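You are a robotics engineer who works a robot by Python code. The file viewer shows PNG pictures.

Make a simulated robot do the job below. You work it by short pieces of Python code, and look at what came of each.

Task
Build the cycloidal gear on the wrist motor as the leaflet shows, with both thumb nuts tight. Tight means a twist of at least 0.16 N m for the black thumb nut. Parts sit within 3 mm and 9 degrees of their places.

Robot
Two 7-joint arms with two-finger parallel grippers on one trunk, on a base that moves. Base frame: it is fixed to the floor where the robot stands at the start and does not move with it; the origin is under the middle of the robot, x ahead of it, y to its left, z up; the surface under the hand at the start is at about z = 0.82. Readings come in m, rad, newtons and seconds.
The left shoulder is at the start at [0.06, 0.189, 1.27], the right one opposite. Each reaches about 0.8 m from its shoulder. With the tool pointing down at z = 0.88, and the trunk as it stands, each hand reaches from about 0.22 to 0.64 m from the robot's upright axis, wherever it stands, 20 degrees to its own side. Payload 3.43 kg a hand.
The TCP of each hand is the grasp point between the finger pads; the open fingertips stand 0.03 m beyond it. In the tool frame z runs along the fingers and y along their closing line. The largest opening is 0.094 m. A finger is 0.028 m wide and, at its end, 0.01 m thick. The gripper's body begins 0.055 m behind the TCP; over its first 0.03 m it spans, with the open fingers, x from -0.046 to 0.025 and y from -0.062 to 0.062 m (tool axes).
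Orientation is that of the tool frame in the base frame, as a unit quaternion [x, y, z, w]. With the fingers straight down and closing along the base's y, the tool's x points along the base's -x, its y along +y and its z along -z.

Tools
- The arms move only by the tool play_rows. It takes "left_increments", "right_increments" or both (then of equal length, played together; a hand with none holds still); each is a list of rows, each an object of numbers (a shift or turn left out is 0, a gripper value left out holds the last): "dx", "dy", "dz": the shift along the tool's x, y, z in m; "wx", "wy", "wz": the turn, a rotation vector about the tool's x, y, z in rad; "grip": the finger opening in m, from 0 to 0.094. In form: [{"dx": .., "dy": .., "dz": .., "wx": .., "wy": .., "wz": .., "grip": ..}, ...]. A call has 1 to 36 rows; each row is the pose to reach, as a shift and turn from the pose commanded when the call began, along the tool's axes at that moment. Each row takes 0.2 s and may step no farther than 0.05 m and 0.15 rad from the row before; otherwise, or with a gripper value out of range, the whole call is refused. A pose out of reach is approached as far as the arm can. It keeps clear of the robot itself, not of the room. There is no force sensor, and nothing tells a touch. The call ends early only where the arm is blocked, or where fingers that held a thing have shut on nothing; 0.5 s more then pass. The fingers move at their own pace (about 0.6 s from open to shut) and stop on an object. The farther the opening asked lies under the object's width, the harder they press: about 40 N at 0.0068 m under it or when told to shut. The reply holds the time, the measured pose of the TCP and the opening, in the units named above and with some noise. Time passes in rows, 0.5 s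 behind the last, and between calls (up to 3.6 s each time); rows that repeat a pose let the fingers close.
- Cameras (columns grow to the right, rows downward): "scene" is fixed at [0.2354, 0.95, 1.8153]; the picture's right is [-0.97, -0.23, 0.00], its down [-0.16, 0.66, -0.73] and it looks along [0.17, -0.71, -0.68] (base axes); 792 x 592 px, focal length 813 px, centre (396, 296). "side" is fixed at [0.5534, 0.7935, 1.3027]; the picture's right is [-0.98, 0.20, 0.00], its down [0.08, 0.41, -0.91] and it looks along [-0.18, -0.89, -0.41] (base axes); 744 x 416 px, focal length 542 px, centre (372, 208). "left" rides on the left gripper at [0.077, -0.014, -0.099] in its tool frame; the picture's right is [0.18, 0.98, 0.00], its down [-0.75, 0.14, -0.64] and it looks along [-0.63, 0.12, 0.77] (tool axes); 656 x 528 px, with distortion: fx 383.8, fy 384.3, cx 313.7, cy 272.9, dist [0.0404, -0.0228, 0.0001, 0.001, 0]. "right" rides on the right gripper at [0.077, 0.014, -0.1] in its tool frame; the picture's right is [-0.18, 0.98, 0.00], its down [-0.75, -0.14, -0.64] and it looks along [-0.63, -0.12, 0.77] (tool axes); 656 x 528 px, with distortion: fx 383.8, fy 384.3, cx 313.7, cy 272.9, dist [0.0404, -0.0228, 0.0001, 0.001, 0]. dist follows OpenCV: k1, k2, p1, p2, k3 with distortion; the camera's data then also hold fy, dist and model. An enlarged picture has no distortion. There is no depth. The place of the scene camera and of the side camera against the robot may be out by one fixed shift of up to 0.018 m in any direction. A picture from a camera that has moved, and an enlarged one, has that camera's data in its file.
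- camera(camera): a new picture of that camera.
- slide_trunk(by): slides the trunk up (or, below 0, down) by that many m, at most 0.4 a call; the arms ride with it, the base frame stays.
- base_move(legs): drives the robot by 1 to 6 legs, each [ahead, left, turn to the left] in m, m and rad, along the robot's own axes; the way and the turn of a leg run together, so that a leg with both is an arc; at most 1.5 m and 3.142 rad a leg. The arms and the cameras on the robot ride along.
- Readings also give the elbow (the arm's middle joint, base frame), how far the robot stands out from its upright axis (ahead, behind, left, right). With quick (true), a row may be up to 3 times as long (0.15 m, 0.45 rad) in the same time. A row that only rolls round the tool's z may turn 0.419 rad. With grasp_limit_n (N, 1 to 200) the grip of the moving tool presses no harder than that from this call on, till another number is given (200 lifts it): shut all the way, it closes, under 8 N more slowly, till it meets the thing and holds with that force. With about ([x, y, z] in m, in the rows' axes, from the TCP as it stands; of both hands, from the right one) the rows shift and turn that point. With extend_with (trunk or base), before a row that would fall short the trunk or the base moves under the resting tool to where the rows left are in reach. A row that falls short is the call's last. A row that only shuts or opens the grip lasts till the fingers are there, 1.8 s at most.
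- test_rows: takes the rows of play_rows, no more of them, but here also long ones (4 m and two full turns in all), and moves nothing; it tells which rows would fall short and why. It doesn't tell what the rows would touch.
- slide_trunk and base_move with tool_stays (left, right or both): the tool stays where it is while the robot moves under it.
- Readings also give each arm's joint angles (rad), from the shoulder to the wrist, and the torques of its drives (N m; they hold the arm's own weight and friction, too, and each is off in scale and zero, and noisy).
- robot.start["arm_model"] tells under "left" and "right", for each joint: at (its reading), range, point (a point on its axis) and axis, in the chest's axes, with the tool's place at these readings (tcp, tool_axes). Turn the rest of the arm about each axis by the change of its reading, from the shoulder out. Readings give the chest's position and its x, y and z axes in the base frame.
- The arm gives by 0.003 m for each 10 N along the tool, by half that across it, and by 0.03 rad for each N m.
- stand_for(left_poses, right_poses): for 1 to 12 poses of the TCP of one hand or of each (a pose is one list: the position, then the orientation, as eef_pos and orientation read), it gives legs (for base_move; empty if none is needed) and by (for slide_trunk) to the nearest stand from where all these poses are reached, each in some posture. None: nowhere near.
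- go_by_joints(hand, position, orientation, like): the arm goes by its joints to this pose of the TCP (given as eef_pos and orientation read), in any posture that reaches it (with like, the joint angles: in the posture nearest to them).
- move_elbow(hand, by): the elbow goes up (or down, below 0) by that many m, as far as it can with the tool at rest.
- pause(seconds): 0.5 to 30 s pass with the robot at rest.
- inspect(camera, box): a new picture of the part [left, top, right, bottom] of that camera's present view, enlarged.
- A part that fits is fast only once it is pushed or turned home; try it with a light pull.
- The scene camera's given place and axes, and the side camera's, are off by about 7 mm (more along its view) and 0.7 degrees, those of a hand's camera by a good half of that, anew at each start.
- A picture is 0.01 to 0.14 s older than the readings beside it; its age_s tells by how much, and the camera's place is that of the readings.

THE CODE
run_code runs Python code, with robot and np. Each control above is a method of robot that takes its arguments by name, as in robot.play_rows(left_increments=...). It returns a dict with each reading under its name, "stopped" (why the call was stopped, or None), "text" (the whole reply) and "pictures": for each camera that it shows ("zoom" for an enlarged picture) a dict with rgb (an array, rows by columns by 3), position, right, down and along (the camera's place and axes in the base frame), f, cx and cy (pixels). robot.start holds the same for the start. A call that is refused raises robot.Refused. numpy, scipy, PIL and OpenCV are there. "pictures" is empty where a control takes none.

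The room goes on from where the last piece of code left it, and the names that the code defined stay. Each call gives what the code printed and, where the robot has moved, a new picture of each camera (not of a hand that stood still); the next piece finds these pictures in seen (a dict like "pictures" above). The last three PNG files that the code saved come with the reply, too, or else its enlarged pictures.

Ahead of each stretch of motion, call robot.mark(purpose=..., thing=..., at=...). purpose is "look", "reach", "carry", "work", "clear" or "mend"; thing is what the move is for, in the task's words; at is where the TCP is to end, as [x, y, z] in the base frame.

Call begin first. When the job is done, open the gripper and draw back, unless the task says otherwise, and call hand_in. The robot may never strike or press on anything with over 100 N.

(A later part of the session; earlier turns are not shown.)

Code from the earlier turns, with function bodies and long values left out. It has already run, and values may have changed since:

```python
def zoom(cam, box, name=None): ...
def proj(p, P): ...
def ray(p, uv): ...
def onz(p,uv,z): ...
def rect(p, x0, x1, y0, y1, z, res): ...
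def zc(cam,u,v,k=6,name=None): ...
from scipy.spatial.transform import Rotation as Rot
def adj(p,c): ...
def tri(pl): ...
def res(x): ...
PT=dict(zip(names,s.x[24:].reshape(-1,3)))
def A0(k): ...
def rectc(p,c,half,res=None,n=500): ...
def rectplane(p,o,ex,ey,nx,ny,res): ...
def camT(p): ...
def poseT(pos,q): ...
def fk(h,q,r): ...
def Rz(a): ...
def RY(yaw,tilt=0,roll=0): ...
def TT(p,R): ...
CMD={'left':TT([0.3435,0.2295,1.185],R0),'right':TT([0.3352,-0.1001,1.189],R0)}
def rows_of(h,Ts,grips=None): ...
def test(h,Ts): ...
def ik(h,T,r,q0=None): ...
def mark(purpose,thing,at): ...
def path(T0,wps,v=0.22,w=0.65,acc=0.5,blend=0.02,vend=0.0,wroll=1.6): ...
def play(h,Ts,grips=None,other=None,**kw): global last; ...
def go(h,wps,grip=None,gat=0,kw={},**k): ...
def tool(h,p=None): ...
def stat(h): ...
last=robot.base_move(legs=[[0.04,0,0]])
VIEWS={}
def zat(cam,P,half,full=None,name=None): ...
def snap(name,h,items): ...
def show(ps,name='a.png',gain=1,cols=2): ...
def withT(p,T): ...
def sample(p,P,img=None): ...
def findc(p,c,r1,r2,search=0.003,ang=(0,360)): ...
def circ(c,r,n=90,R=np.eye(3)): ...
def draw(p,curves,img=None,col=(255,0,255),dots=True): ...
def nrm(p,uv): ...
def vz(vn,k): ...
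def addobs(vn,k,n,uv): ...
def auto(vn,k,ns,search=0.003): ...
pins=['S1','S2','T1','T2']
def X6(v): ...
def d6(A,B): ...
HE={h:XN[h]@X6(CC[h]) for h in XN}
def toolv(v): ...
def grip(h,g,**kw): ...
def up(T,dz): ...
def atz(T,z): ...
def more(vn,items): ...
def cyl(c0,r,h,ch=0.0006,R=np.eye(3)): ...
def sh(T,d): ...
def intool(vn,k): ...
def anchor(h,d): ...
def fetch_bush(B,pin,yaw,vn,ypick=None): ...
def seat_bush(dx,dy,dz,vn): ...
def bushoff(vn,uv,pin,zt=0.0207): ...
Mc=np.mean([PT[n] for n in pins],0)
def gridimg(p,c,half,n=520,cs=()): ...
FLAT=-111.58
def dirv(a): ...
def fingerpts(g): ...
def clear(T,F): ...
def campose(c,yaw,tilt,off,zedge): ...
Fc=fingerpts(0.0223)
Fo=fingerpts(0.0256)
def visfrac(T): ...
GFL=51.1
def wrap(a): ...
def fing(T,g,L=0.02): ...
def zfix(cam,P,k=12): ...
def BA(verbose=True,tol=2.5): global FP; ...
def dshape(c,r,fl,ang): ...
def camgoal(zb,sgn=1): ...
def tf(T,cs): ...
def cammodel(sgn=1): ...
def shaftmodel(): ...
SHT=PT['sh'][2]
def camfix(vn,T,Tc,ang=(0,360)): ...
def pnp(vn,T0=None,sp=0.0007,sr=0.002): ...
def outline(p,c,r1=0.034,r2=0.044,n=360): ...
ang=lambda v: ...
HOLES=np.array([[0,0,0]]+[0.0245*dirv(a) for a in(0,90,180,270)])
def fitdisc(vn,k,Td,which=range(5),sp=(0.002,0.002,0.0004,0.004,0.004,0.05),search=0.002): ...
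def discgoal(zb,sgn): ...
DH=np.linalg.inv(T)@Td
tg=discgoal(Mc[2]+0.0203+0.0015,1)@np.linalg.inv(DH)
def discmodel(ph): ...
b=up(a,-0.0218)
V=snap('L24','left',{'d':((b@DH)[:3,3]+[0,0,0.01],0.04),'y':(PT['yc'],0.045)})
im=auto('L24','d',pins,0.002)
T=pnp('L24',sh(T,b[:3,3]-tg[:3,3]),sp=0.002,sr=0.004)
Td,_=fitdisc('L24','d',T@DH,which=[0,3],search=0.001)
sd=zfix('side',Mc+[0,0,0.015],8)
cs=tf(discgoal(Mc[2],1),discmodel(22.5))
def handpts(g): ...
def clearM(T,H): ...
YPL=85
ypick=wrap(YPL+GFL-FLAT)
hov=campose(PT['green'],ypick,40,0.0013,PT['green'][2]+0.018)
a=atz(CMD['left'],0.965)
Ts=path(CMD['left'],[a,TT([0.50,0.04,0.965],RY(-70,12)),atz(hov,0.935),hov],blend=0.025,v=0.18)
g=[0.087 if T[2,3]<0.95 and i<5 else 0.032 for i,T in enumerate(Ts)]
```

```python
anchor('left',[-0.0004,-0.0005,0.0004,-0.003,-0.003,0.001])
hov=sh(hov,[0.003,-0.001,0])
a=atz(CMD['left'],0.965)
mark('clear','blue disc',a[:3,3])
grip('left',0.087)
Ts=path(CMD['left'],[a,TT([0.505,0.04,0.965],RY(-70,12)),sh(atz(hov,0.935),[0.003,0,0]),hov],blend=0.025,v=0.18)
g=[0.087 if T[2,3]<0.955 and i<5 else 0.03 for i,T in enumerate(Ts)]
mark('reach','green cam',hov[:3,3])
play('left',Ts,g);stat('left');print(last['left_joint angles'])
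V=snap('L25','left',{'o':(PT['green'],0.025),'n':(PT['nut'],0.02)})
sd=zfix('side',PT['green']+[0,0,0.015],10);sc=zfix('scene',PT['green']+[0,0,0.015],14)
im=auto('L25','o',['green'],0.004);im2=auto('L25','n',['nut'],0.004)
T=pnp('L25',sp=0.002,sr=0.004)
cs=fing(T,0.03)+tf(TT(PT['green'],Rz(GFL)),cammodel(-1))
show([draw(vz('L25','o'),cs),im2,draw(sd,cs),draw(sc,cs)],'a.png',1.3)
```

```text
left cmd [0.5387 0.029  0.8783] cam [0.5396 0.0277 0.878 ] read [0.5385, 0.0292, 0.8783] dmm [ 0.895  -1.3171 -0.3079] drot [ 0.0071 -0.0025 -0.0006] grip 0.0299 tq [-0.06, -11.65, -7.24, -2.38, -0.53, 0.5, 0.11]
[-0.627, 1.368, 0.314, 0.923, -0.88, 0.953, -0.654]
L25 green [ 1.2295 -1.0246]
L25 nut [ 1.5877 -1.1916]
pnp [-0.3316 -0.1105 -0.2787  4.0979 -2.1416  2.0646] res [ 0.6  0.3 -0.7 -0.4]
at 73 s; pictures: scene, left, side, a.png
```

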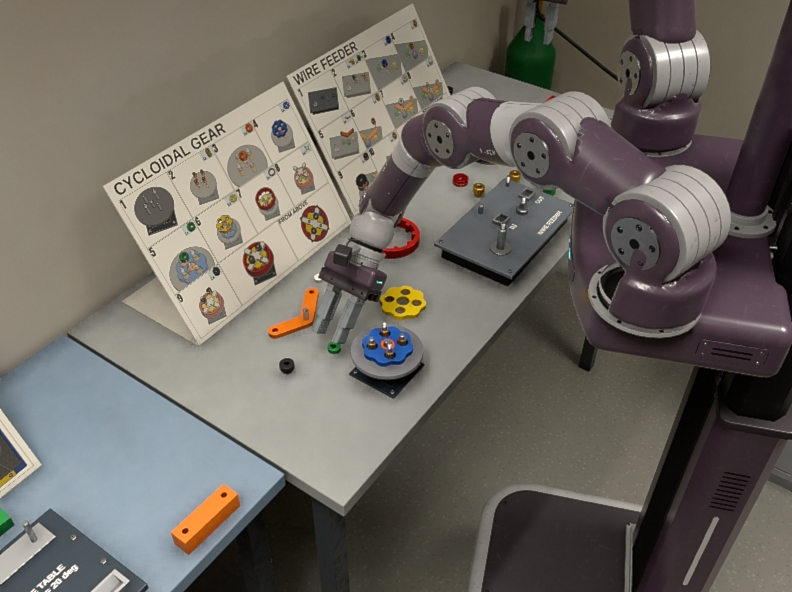

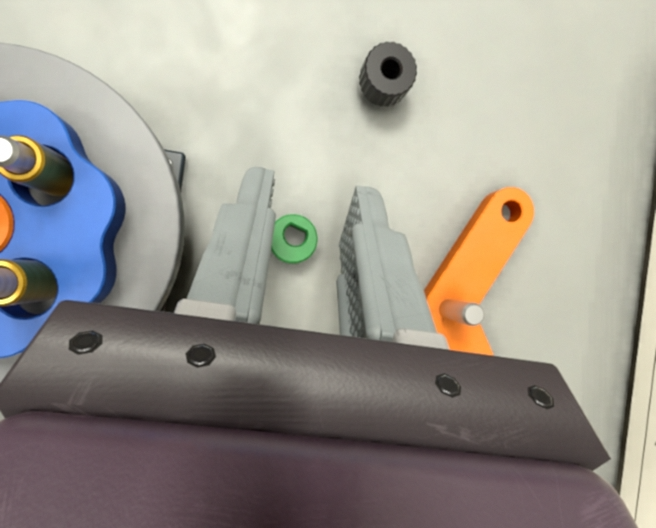

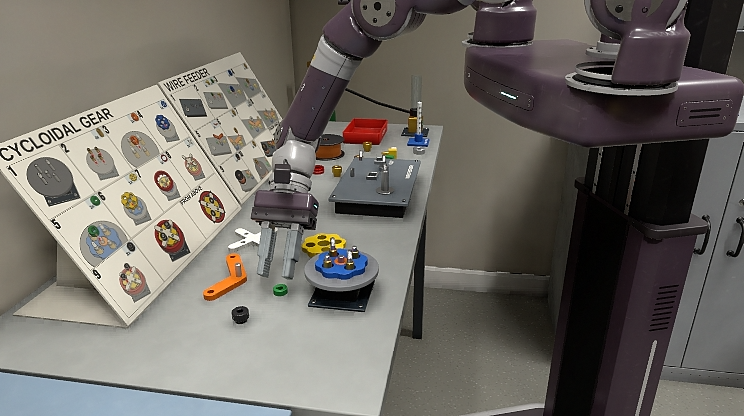

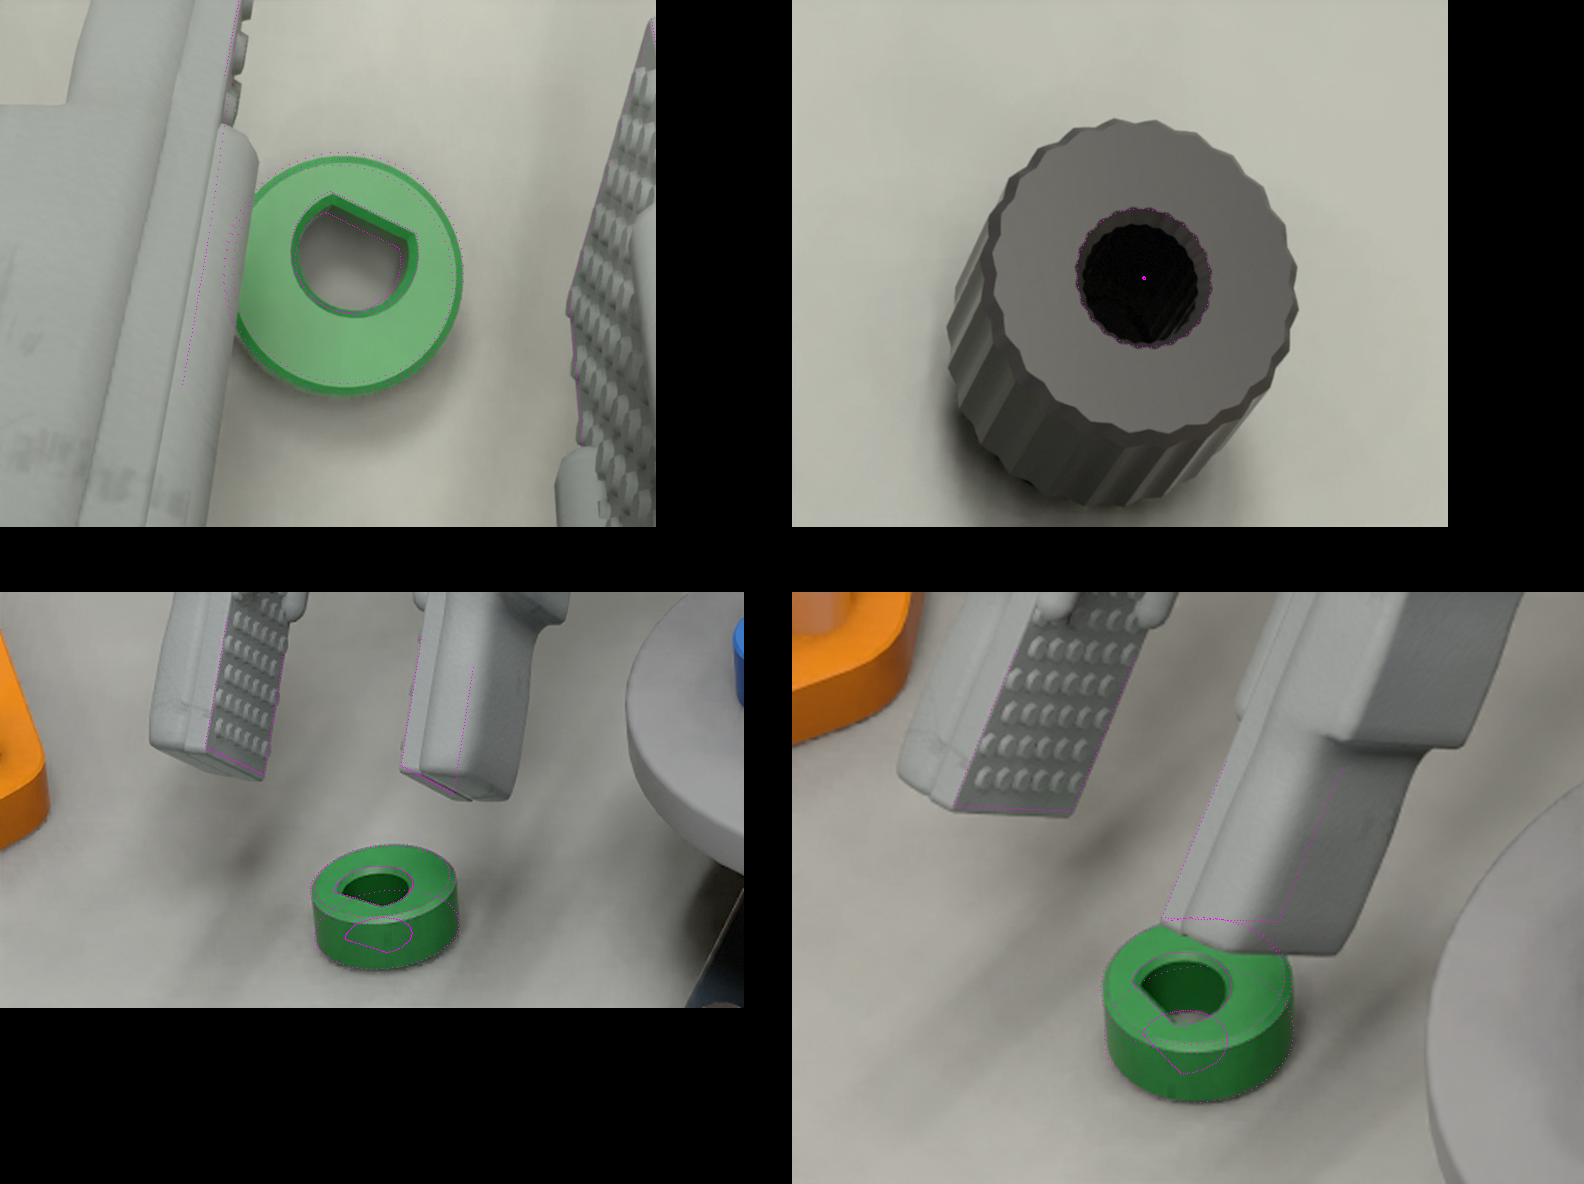

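```python
CMD['left']=up(T,-0.0005)
tg=campose(PT['green'],ypick,40,0.0013,PT['green'][2]-0.0036)
# keep the present orientation, so that the wrist's play is not stirred
edge=np.array([-0.014+0.0013/np.cos(np.radians(40)),0,0.03,1]);tg0=tg
tg=TT(tg[:3,3],T[:3,:3]);tg[:3,3]+=(tg0@edge)[:3]-(tg@edge)[:3]
mark('reach','green cam',tg[:3,3])
go('left',[up(tg,0.008),tg],v=0.04,blend=0.004)
stat('left');print(last['left_joint angles'])
V=snap('L26','left',{'o':(PT['green'],0.022),'n':(PT['nut'],0.02)})
sd=zfix('side',PT['green']+[0,0,0.003],12);sc=zfix('scene',PT['green']+[0,0,0.003],14)
V['T']=tg@HE['left']
im=auto('L26','o',['green'],0.003);im2=auto('L26','n',['nut'],0.003)
T=pnp('L26')
cs=fing(tg,0.03)+tf(TT(PT['green'],Rz(GFL)),cammodel(-1))
show([draw(withT(V['z']['o'],tg@HE['left']),cs),draw(sd,cs),draw(sc,cs)],'a.png',1.3)
```

```text
left cmd [0.5356 0.0299 0.8567] cam [0.5363 0.0291 0.8569] read [0.5351, 0.0303, 0.8558] dmm [ 0.7197 -0.7698  0.2112] drot [-0.0001  0.0014 -0.0021] grip 0.0299 tq [-0.15, -11.11, -7.62, -2.81, -0.42, 0.49, 0.05]
[-0.628, 1.438, 0.298, 0.871, -0.881, 0.949, -0.649]
L26 green [-0.5026 -0.1515]
L26 nut [-0.654  -0.2212]
pnp [ 0.4666  0.155   0.296  -0.39    0.4955 -0.9503] res [ 0.1  0.1 -0.  -0.2]
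at 74 s; pictures: scene, left, side, a.png
```

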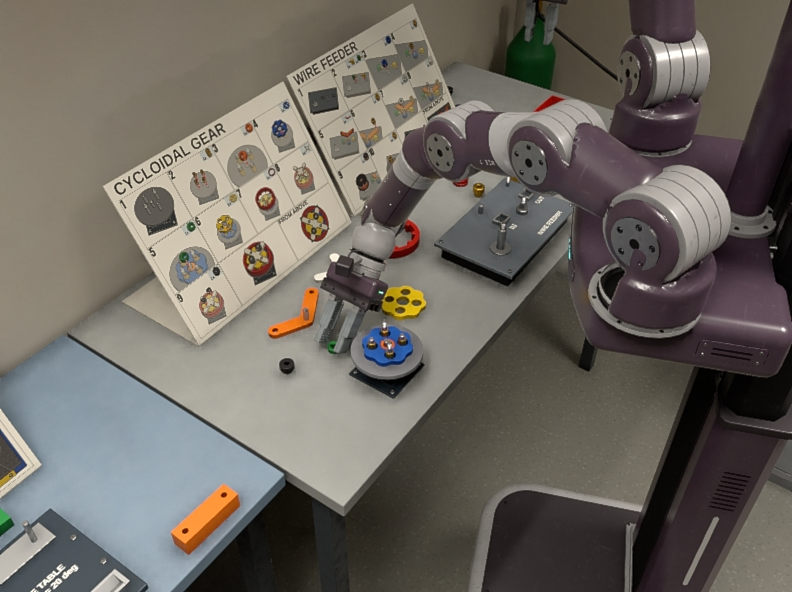

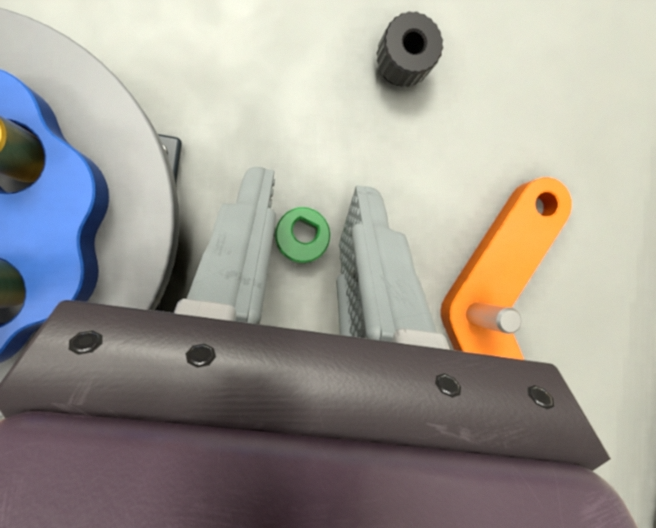

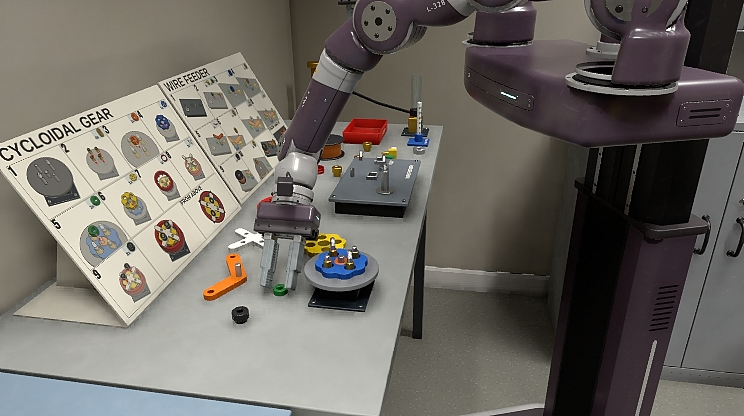

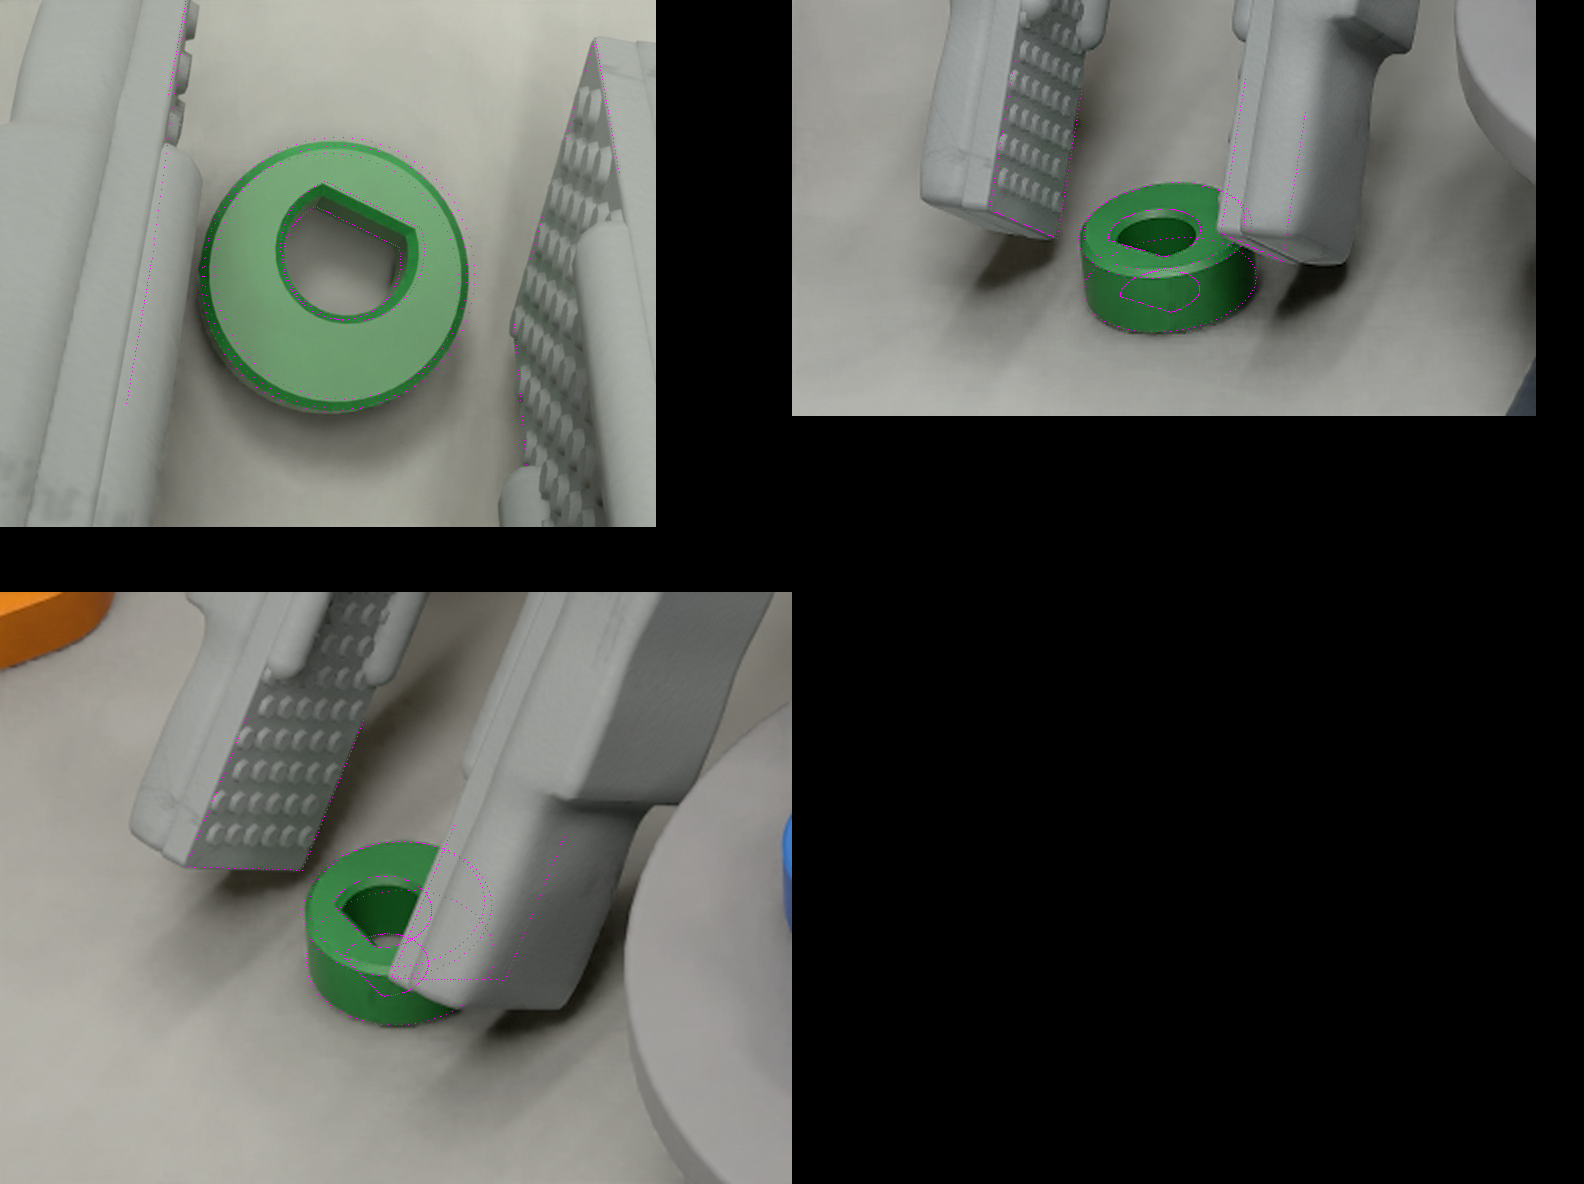

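```python
play('left',[sh(tg,[-0.0003,0,0])],[0.0],grasp_limit_n=18)
anchor('left',[0.0003,0.0001,0.0001,0,0,0]);stat('left')
V=snap('L27','left',{'o':(PT['green'],0.02)});V['T']=CMD['left']@HE['left']
Tc=camfix('L27',CMD['left'],TT(PT['green'],Rz(GFL)),(-150,110));CAMH=np.linalg.inv(CMD['left'])@Tc
show([draw(vz('L27','o'),tf(Tc,cammodel(-1)))],'a.png')
hv=camgoal(SHT+0.009,-1)@np.linalg.inv(CAMH)
Ts=path(CMD['left'],[sh(atz(CMD['left'],0.93),[0.003,0,0]),TT([0.53,0.04,0.97],RY(-70,18)),TT([0.5,0.05,0.975],RY(-15,10)),TT([0.465,0.065,0.975],RY(45,20)),up(hv,0.028),hv],v=0.2,w=0.72,blend=0.03,acc=0.45)
print(len(Ts),test('left',Ts),[round(clearM(T,handpts(0.022))*1000) for T in Ts])
```

```text
left cmd [0.5356 0.03   0.8568] cam [0.5372 0.0287 0.8572] read [0.5349, 0.0306, 0.8558] dmm [ 1.5441 -1.2585  0.4057] drot [-0.0041  0.002  -0.0014] grip 0.0218 tq [-0.1, -11.07, -7.76, -2.72, -0.38, 0.52, -0.01]
cam shift [0.2592 0.4588 0.    ]
31 left hand would fall short: row 27, 28, 29, 30, 31 (row 27: joint 6 at its end (1 is at the shoulder); short by 0.003 m and 5.428 rad; another posture of the arm reaches the last pose; with extend_with the robot looks for a place from which the rows are in reach) [9, 10, 25, 35, 42, 41, 43, 46, 49, 49, 49, 47, 45, 43, 43, 42, 40, 39, 39, 38, 38, 37, 33, 30, 27, 25, 24, 25, 21, 11, 7]
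at 75 s; pictures: scene, left, side, a.png
```

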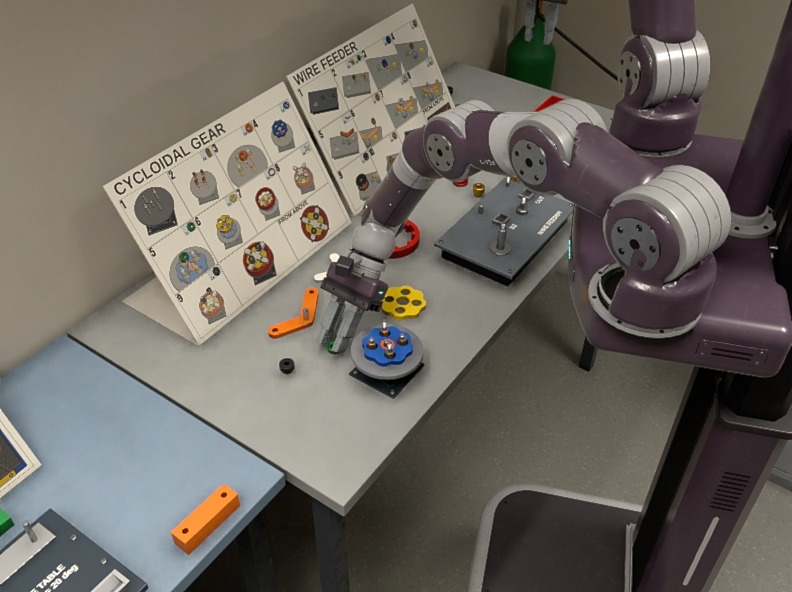

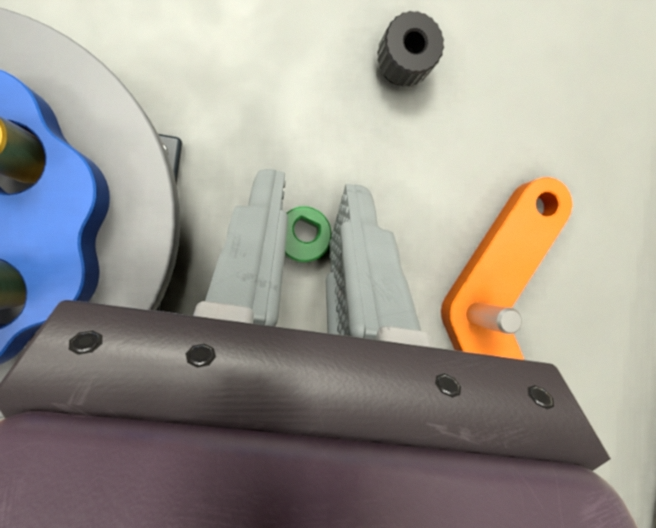

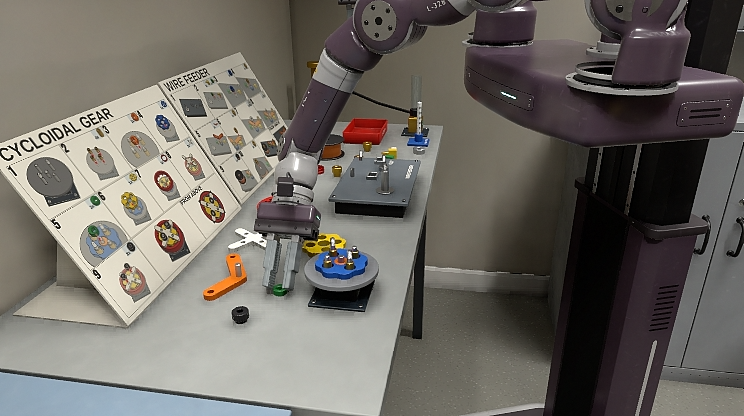

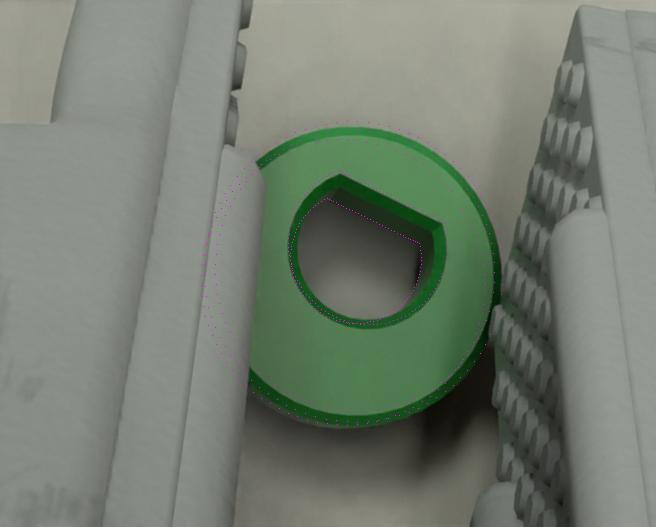

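```python
def rows_of(h,Ts,grips=None):
    Ti=np.linalg.inv(CMD[h]);out=[];wp=np.zeros(3)
    for i,T in enumerate(Ts):
        D=Ti@T;w=Rot.from_matrix(D[:3,:3]).as_rotvec();n=np.linalg.norm(w)
        if n>1e-6: w=min([w*(1+2*np.pi*k/n) for k in(-1,0,1)],key=lambda x:np.linalg.norm(x-wp))
        wp=w
        r=dict(dx=D[0,3],dy=D[1,3],dz=D[2,3],wx=w[0],wy=w[1],wz=w[2]);r={k:float(v) for k,v in r.items()}
        if grips is not None and grips[i] is not None:r['grip']=float(grips[i])
        out.append(r)
    return out
Tc=sh(Tc,[-0.0001,-0.0003,0]);CAMH=np.linalg.inv(CMD['left'])@Tc
t=test('left',Ts);print(t)
if t.startswith('every'):
    mark('carry','green cam',hv[:3,3])
    try: play('left',Ts)
    except robot.Refused as e:
        print('refused',e);raise
    stat('left');print(last['left_joint angles'])
    V=snap('L28','left',{'o':(Mc+[0,0,0.037],0.018),'m':(Mc+[0,0,0.03],0.04)})
    sd=zfix('side',Mc+[0,0,0.03],10);sc=zfix('scene',Mc+[0,0,0.03],13)
    show([V['z']['o'],V['z']['m'],sd],'a.png',1.3)
```

```text
every row is in reach
left cmd [0.4443 0.0763 0.9354] cam [0.4458 0.076  0.9352] read [0.4452, 0.0767, 0.9349] dmm [ 1.4786 -0.252  -0.2257] drot [-0.0062  0.0017  0.0023] grip 0.0218 tq [-0.36, -9.24, -5.96, -1.5, 0.31, 0.62, -0.03]
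[0.063, 0.805, 0.724, 1.435, 1.232, 0.754, 0.258]
at 81 s; pictures: scene, left, side, a.png
```

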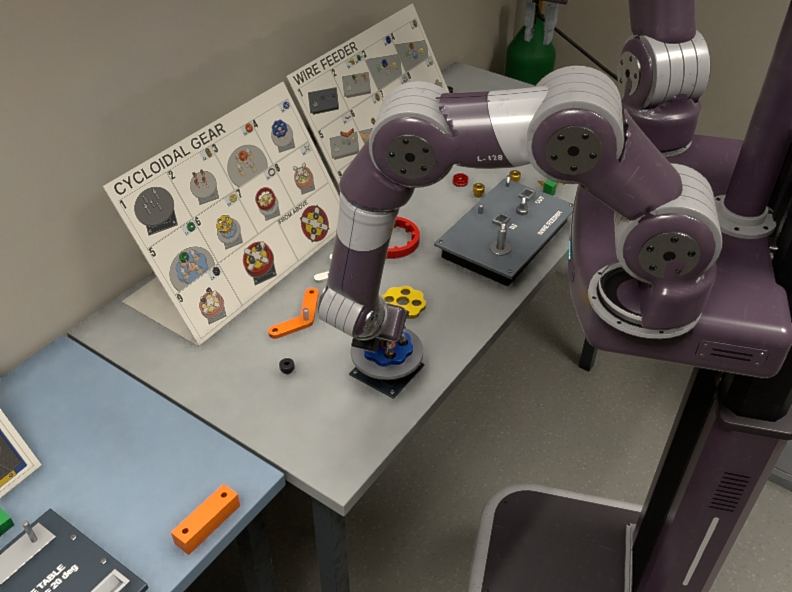

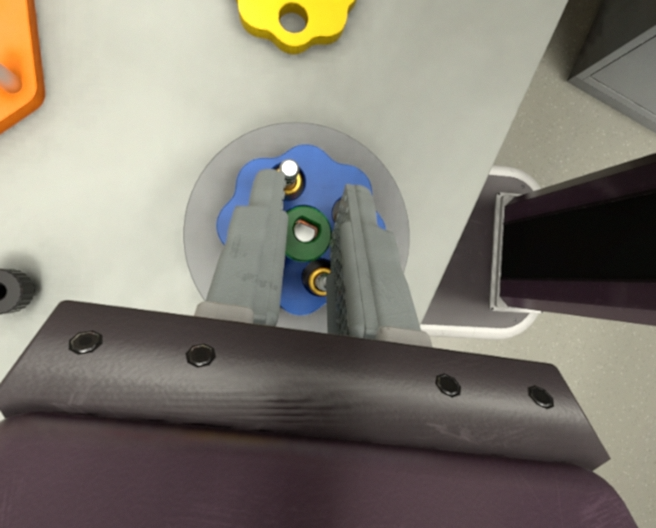

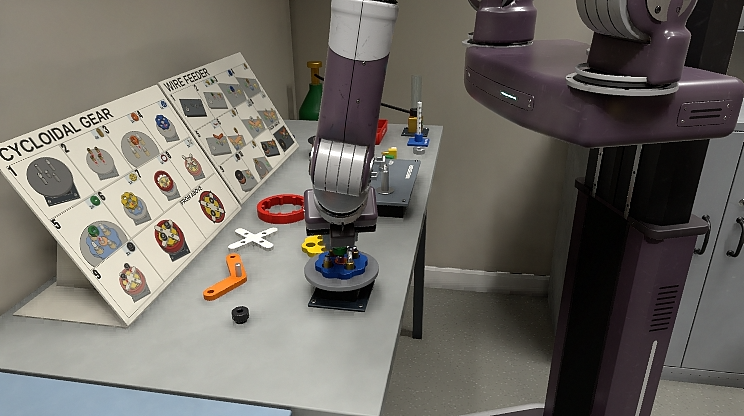

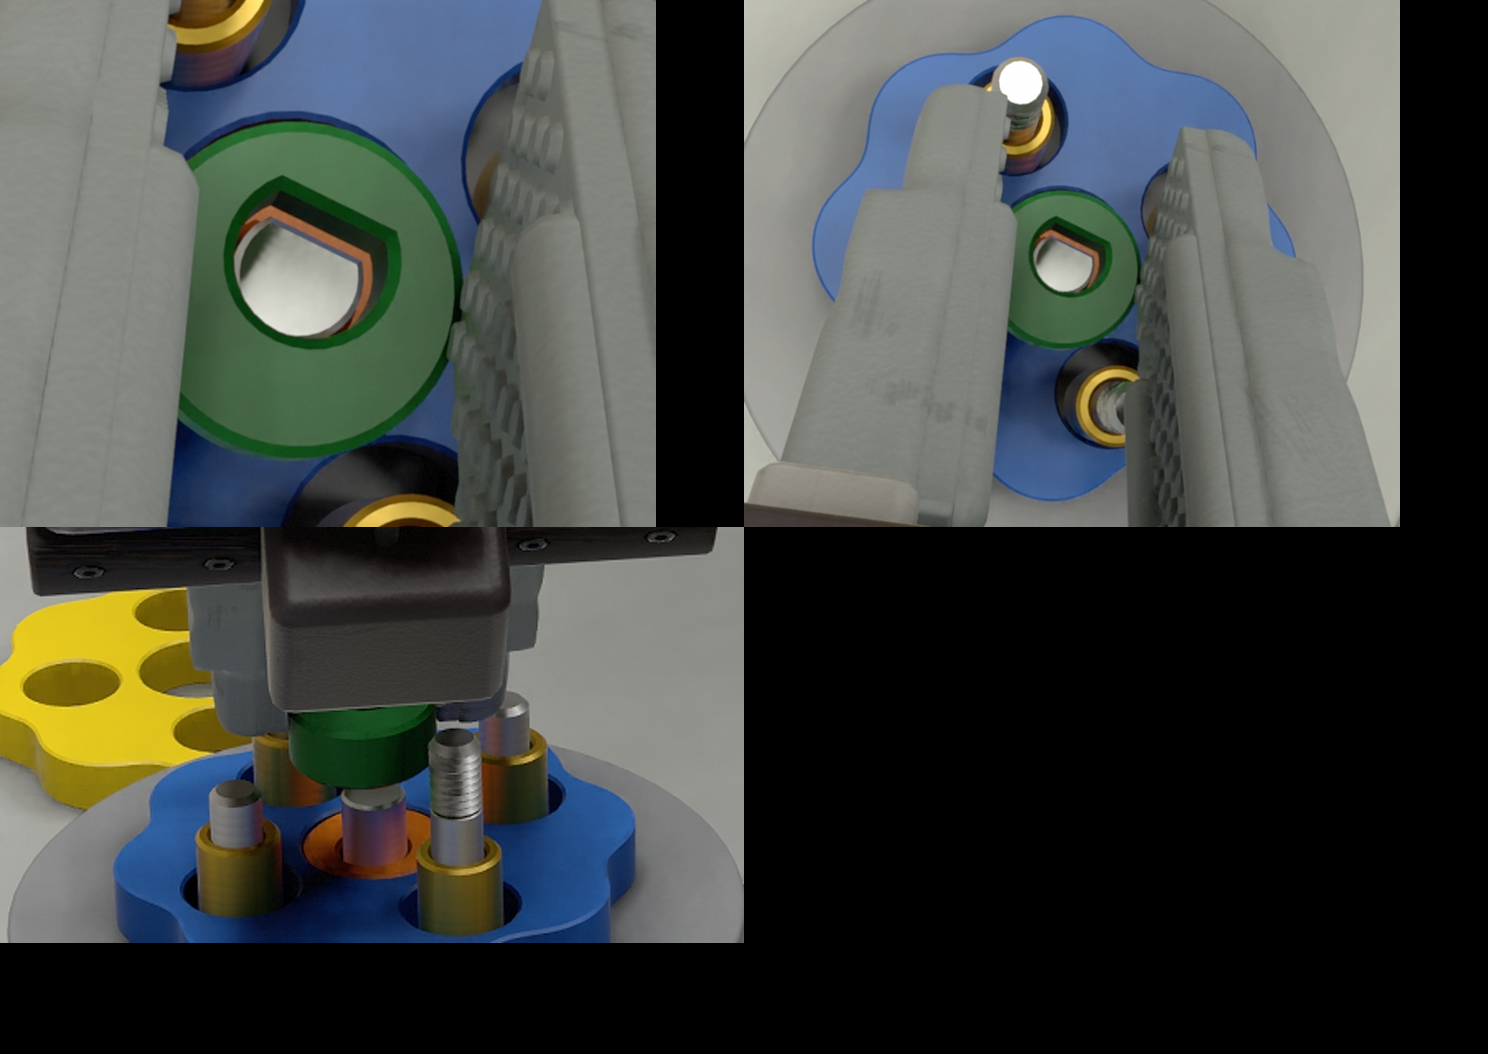

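```python
V=VIEWS['L28'];V['T']=CMD['left']@HE['left']
more('L28',{'y':(PT['yB'],0.025)})
auto('L28','m',['T2']);auto('L28','y',['yB'])
q=vz('L28','o');c=findc(q,PT['sh'],0.0043,0.0047,0.002,ang=(-50,190));addobs('L28','o','sh',proj(q,c))
T=pnp('L28',sp=0.002,sr=0.004)
Tc=camfix('L28',T,T@CAMH,(50,310));print(d6(Tc,camgoal(SHT,-1))*1000)
cs=tf(Tc,cammodel(-1))+shaftmodel()+fing(T,0.022)
show([draw(vz('L28','o'),cs,col=(255,0,255)),draw(sd,cs,col=(255,0,255))],'a.png',1.5)
```

```text
L28 T2 [-1.   -0.75]
L28 yB [-0.9993  0.4966]
pnp [ 1.0603  0.9072 -0.2051 -7.4581  1.0156  0.5923] res [ 0.6  0.6  0.2 -0.3 -0.9 -0.2]
cam shift [-0.0602  0.0235  0.    ]
[ 0.9846  1.0426  8.8718 -7.4581  1.0156  0.5923]
at 81 s; pictures: a.png
```

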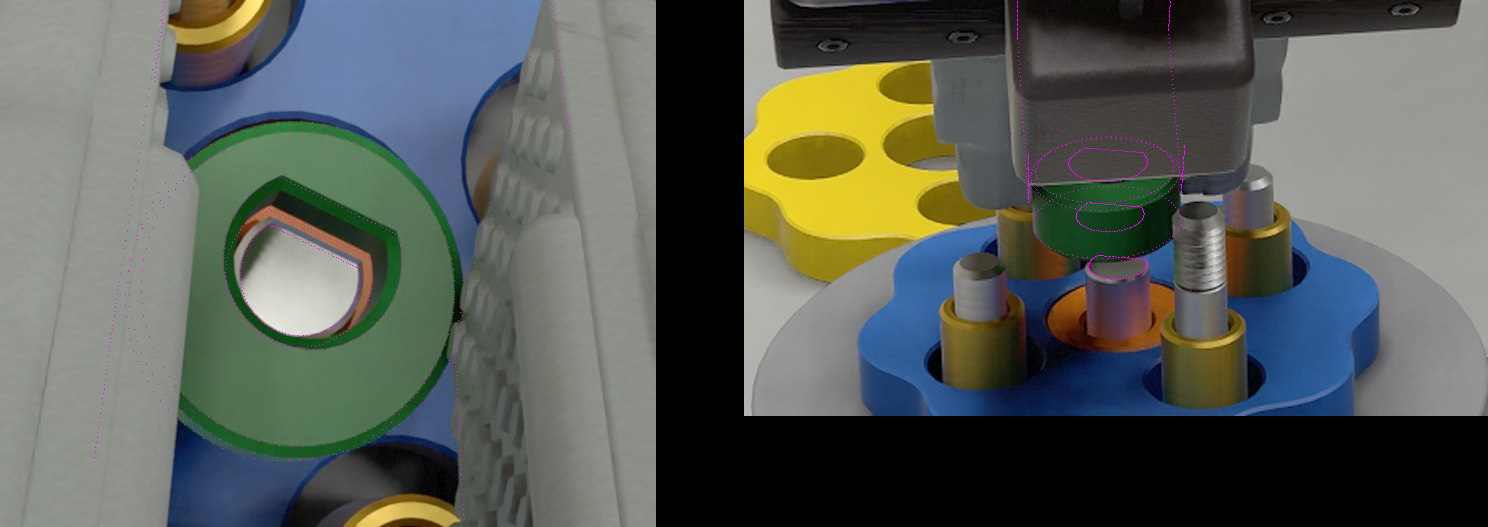

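```python
CAMH=np.linalg.inv(T)@Tc;CMD['left']=T.copy()
tg=sh(T,camgoal(SHT+0.001,-1)[:3,3]-Tc[:3,3])
print([clear(up(tg,-d),Fc)*1000 for d in(0.002,0.003,0.004)],clear(up(tg,-0.003),Fo)*1000)
mark('carry','green cam',tg[:3,3])
go('left',[up(tg,0.004),tg],v=0.02,blend=0.002)
def greenlook(vn):
    global T,Tc
    V=snap(vn,'left',{'o':(Mc+[0,0,0.03],0.018),'m':(PT['T2'],0.015),'y':(PT['yB'],0.025)});V['T']=CMD['left']@HE['left']
    auto(vn,'m',['T2']);auto(vn,'y',['yB'])
    q=vz(vn,'o');c=findc(q,PT['sh'],0.0043,0.0047,0.001,ang=(-50,190));addobs(vn,'o','sh',proj(q,c))
    T=pnp(vn);Tc=camfix(vn,T,T@CAMH,(50,310));print(d6(Tc,camgoal(SHT,-1))*1000)
    sd=zfix('side',Mc+[0,0,0.025],12)
    cs=tf(Tc,cammodel(-1))+shaftmodel()
    show([draw(vz(vn,'o'),cs),draw(sd,cs)],'a.png',1.5)
greenlook('L29')
```

```text
[array([4.5503, 0.961 , 0.7795, 2.0213]), array([3.8431, 0.3572, 0.1206, 1.2891]), array([ 3.0877, -0.3024, -0.517 ,  0.5819])] [3.808  0.3671 0.1318 1.6412]
L29 T2 [ 0.8445 -0.1943]
L29 yB [ 0.8395 -0.2976]
pnp [-0.5081  0.0866 -0.5025 -0.5205 -0.0973 -2.2149] res [  3.5   0.3   0.3  -0.1 -11.   -0.1]
cam shift [-0.007  -0.0014  0.    ]
[-0.5352  0.0734  0.5027 -7.9775  0.9267 -1.6233]
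at 82 s; pictures: scene, left, side, a.png
```

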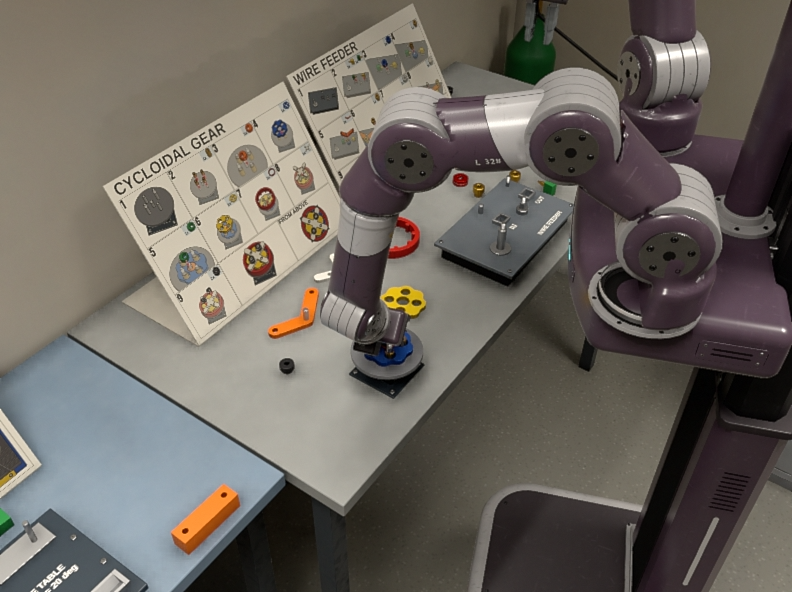

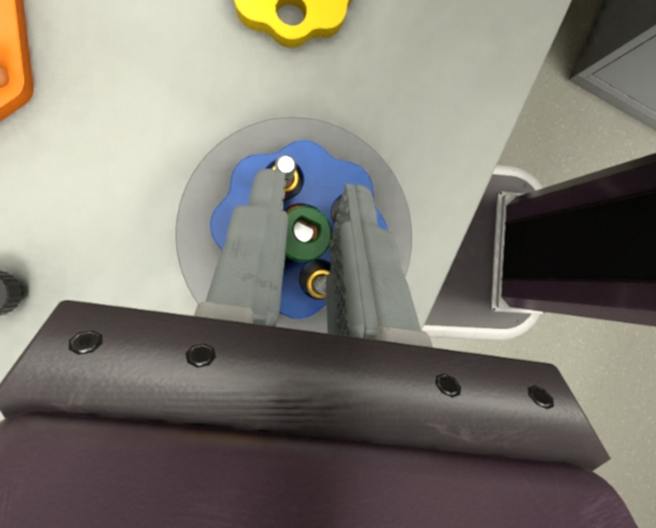

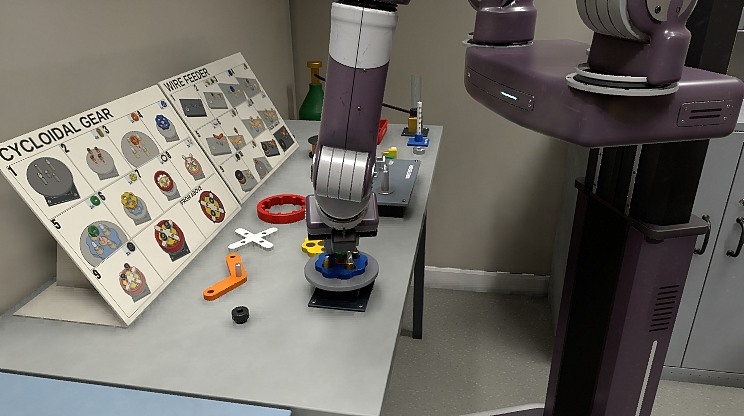

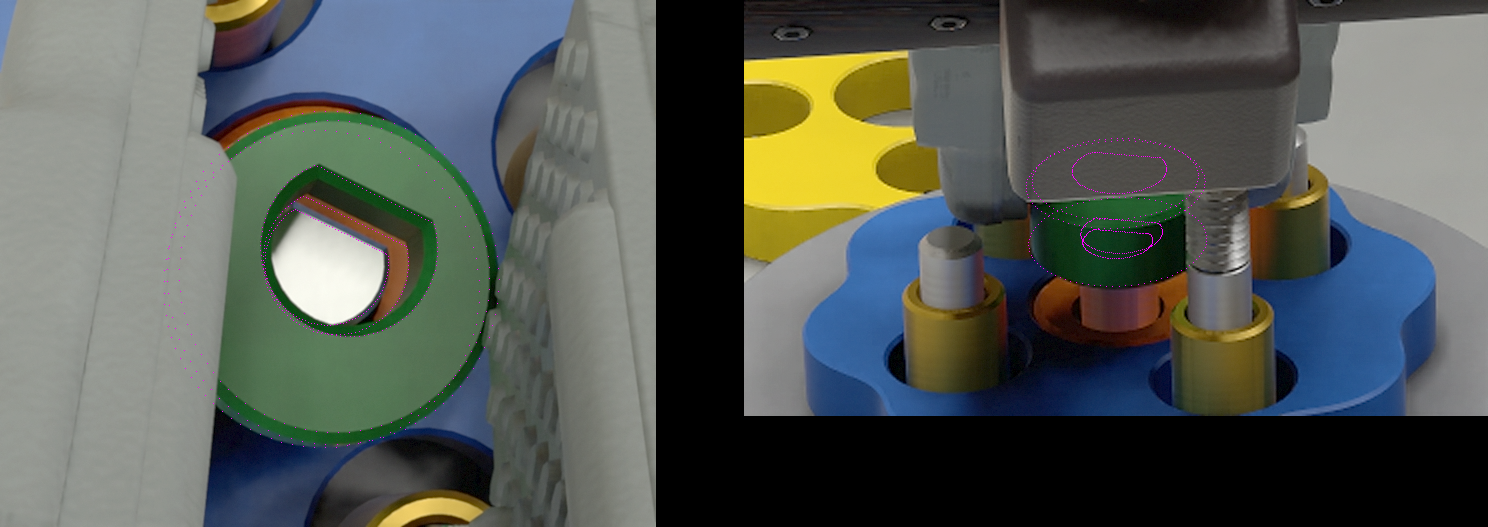

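```python
del VIEWS['L29']['obs']['sh']
T=pnp('L29');Tc=T@CAMH;e=d6(Tc,camgoal(SHT,-1));print(e*1000)
a=sh(CMD['left'],[-e[0],-e[1],0]);b=up(a,-e[2]-0.0003)
mark('carry','green cam',b[:3,3])
play('left',[a,b])
CMD['left']=sh(T,b[:3,3]-tg[:3,3])
greenlook('L30')
```

```text
pnp [-0.8244  0.1242 -0.234   0.0462  0.1496 -0.1138] res [ 0.3  0.  -0.1  0. ]
[-0.8296  0.1256  0.7657 -7.4117  1.1656  0.479 ]
L30 T2 [ 0.211  -0.1529]
L30 yB [ 0.2087 -0.0423]
pnp [-0.0645  0.0916 -0.2137 -0.866  -0.3329 -1.1336] res [ 1.5  0.5  0.1 -0.1 -2.  -0.3]
cam shift [0.0007 0.004  0.    ]
[-0.0664  0.0731 -0.5052 -8.2771  0.8371 -0.6564]
at 83 s; pictures: scene, side, a.png
```

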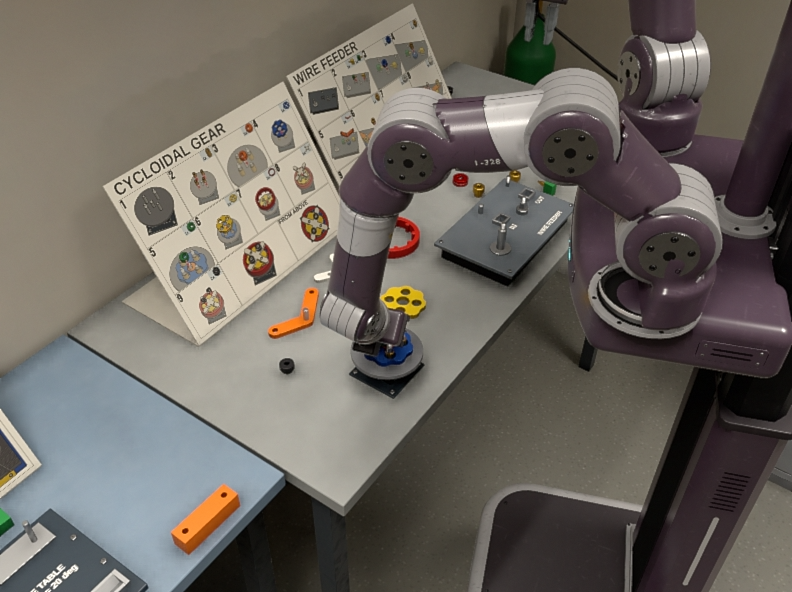

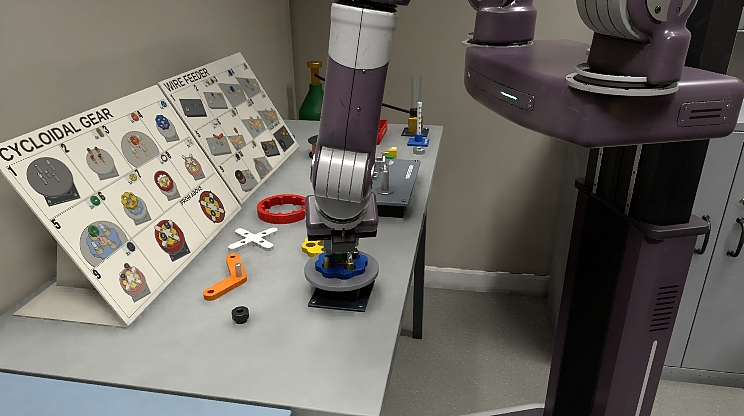

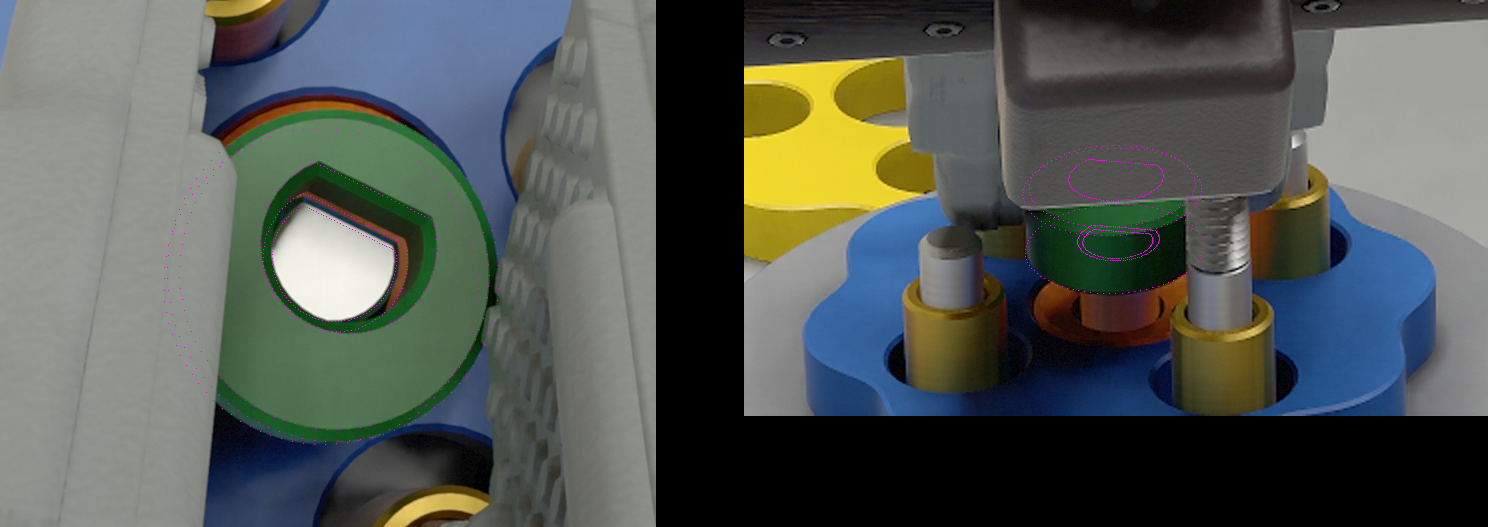

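```python
tg=sh(CMD['left'],[0.0001,0.0001,-0.0014])
mark('carry','green cam',tg[:3,3])
play('left',[tg,tg,tg],[None,None,0.0258])
stat('left')
V=snap('L31','left',{'o':(Mc+[0,0,0.028],0.018)})
sd=zfix('side',Mc+[0,0,0.018],12)
cs=tf(camgoal(Mc[2]+0.01,-1),cammodel(-1))
show([V['z']['o'],draw(sd,cs)],'a.png',1.4)
```

```text
left cmd [0.4445 0.0762 0.9246] cam [0.4432 0.0737 0.9247] read [0.4438, 0.0754, 0.9241] dmm [-1.2508 -2.4762  0.072 ] drot [0.0005 0.0017 0.0003] grip 0.0258 tq [-0.1, -8.8, -6.47, -1.53, 0.14, 0.65, 0.01]
at 84 s; pictures: scene, left, side, a.png
```

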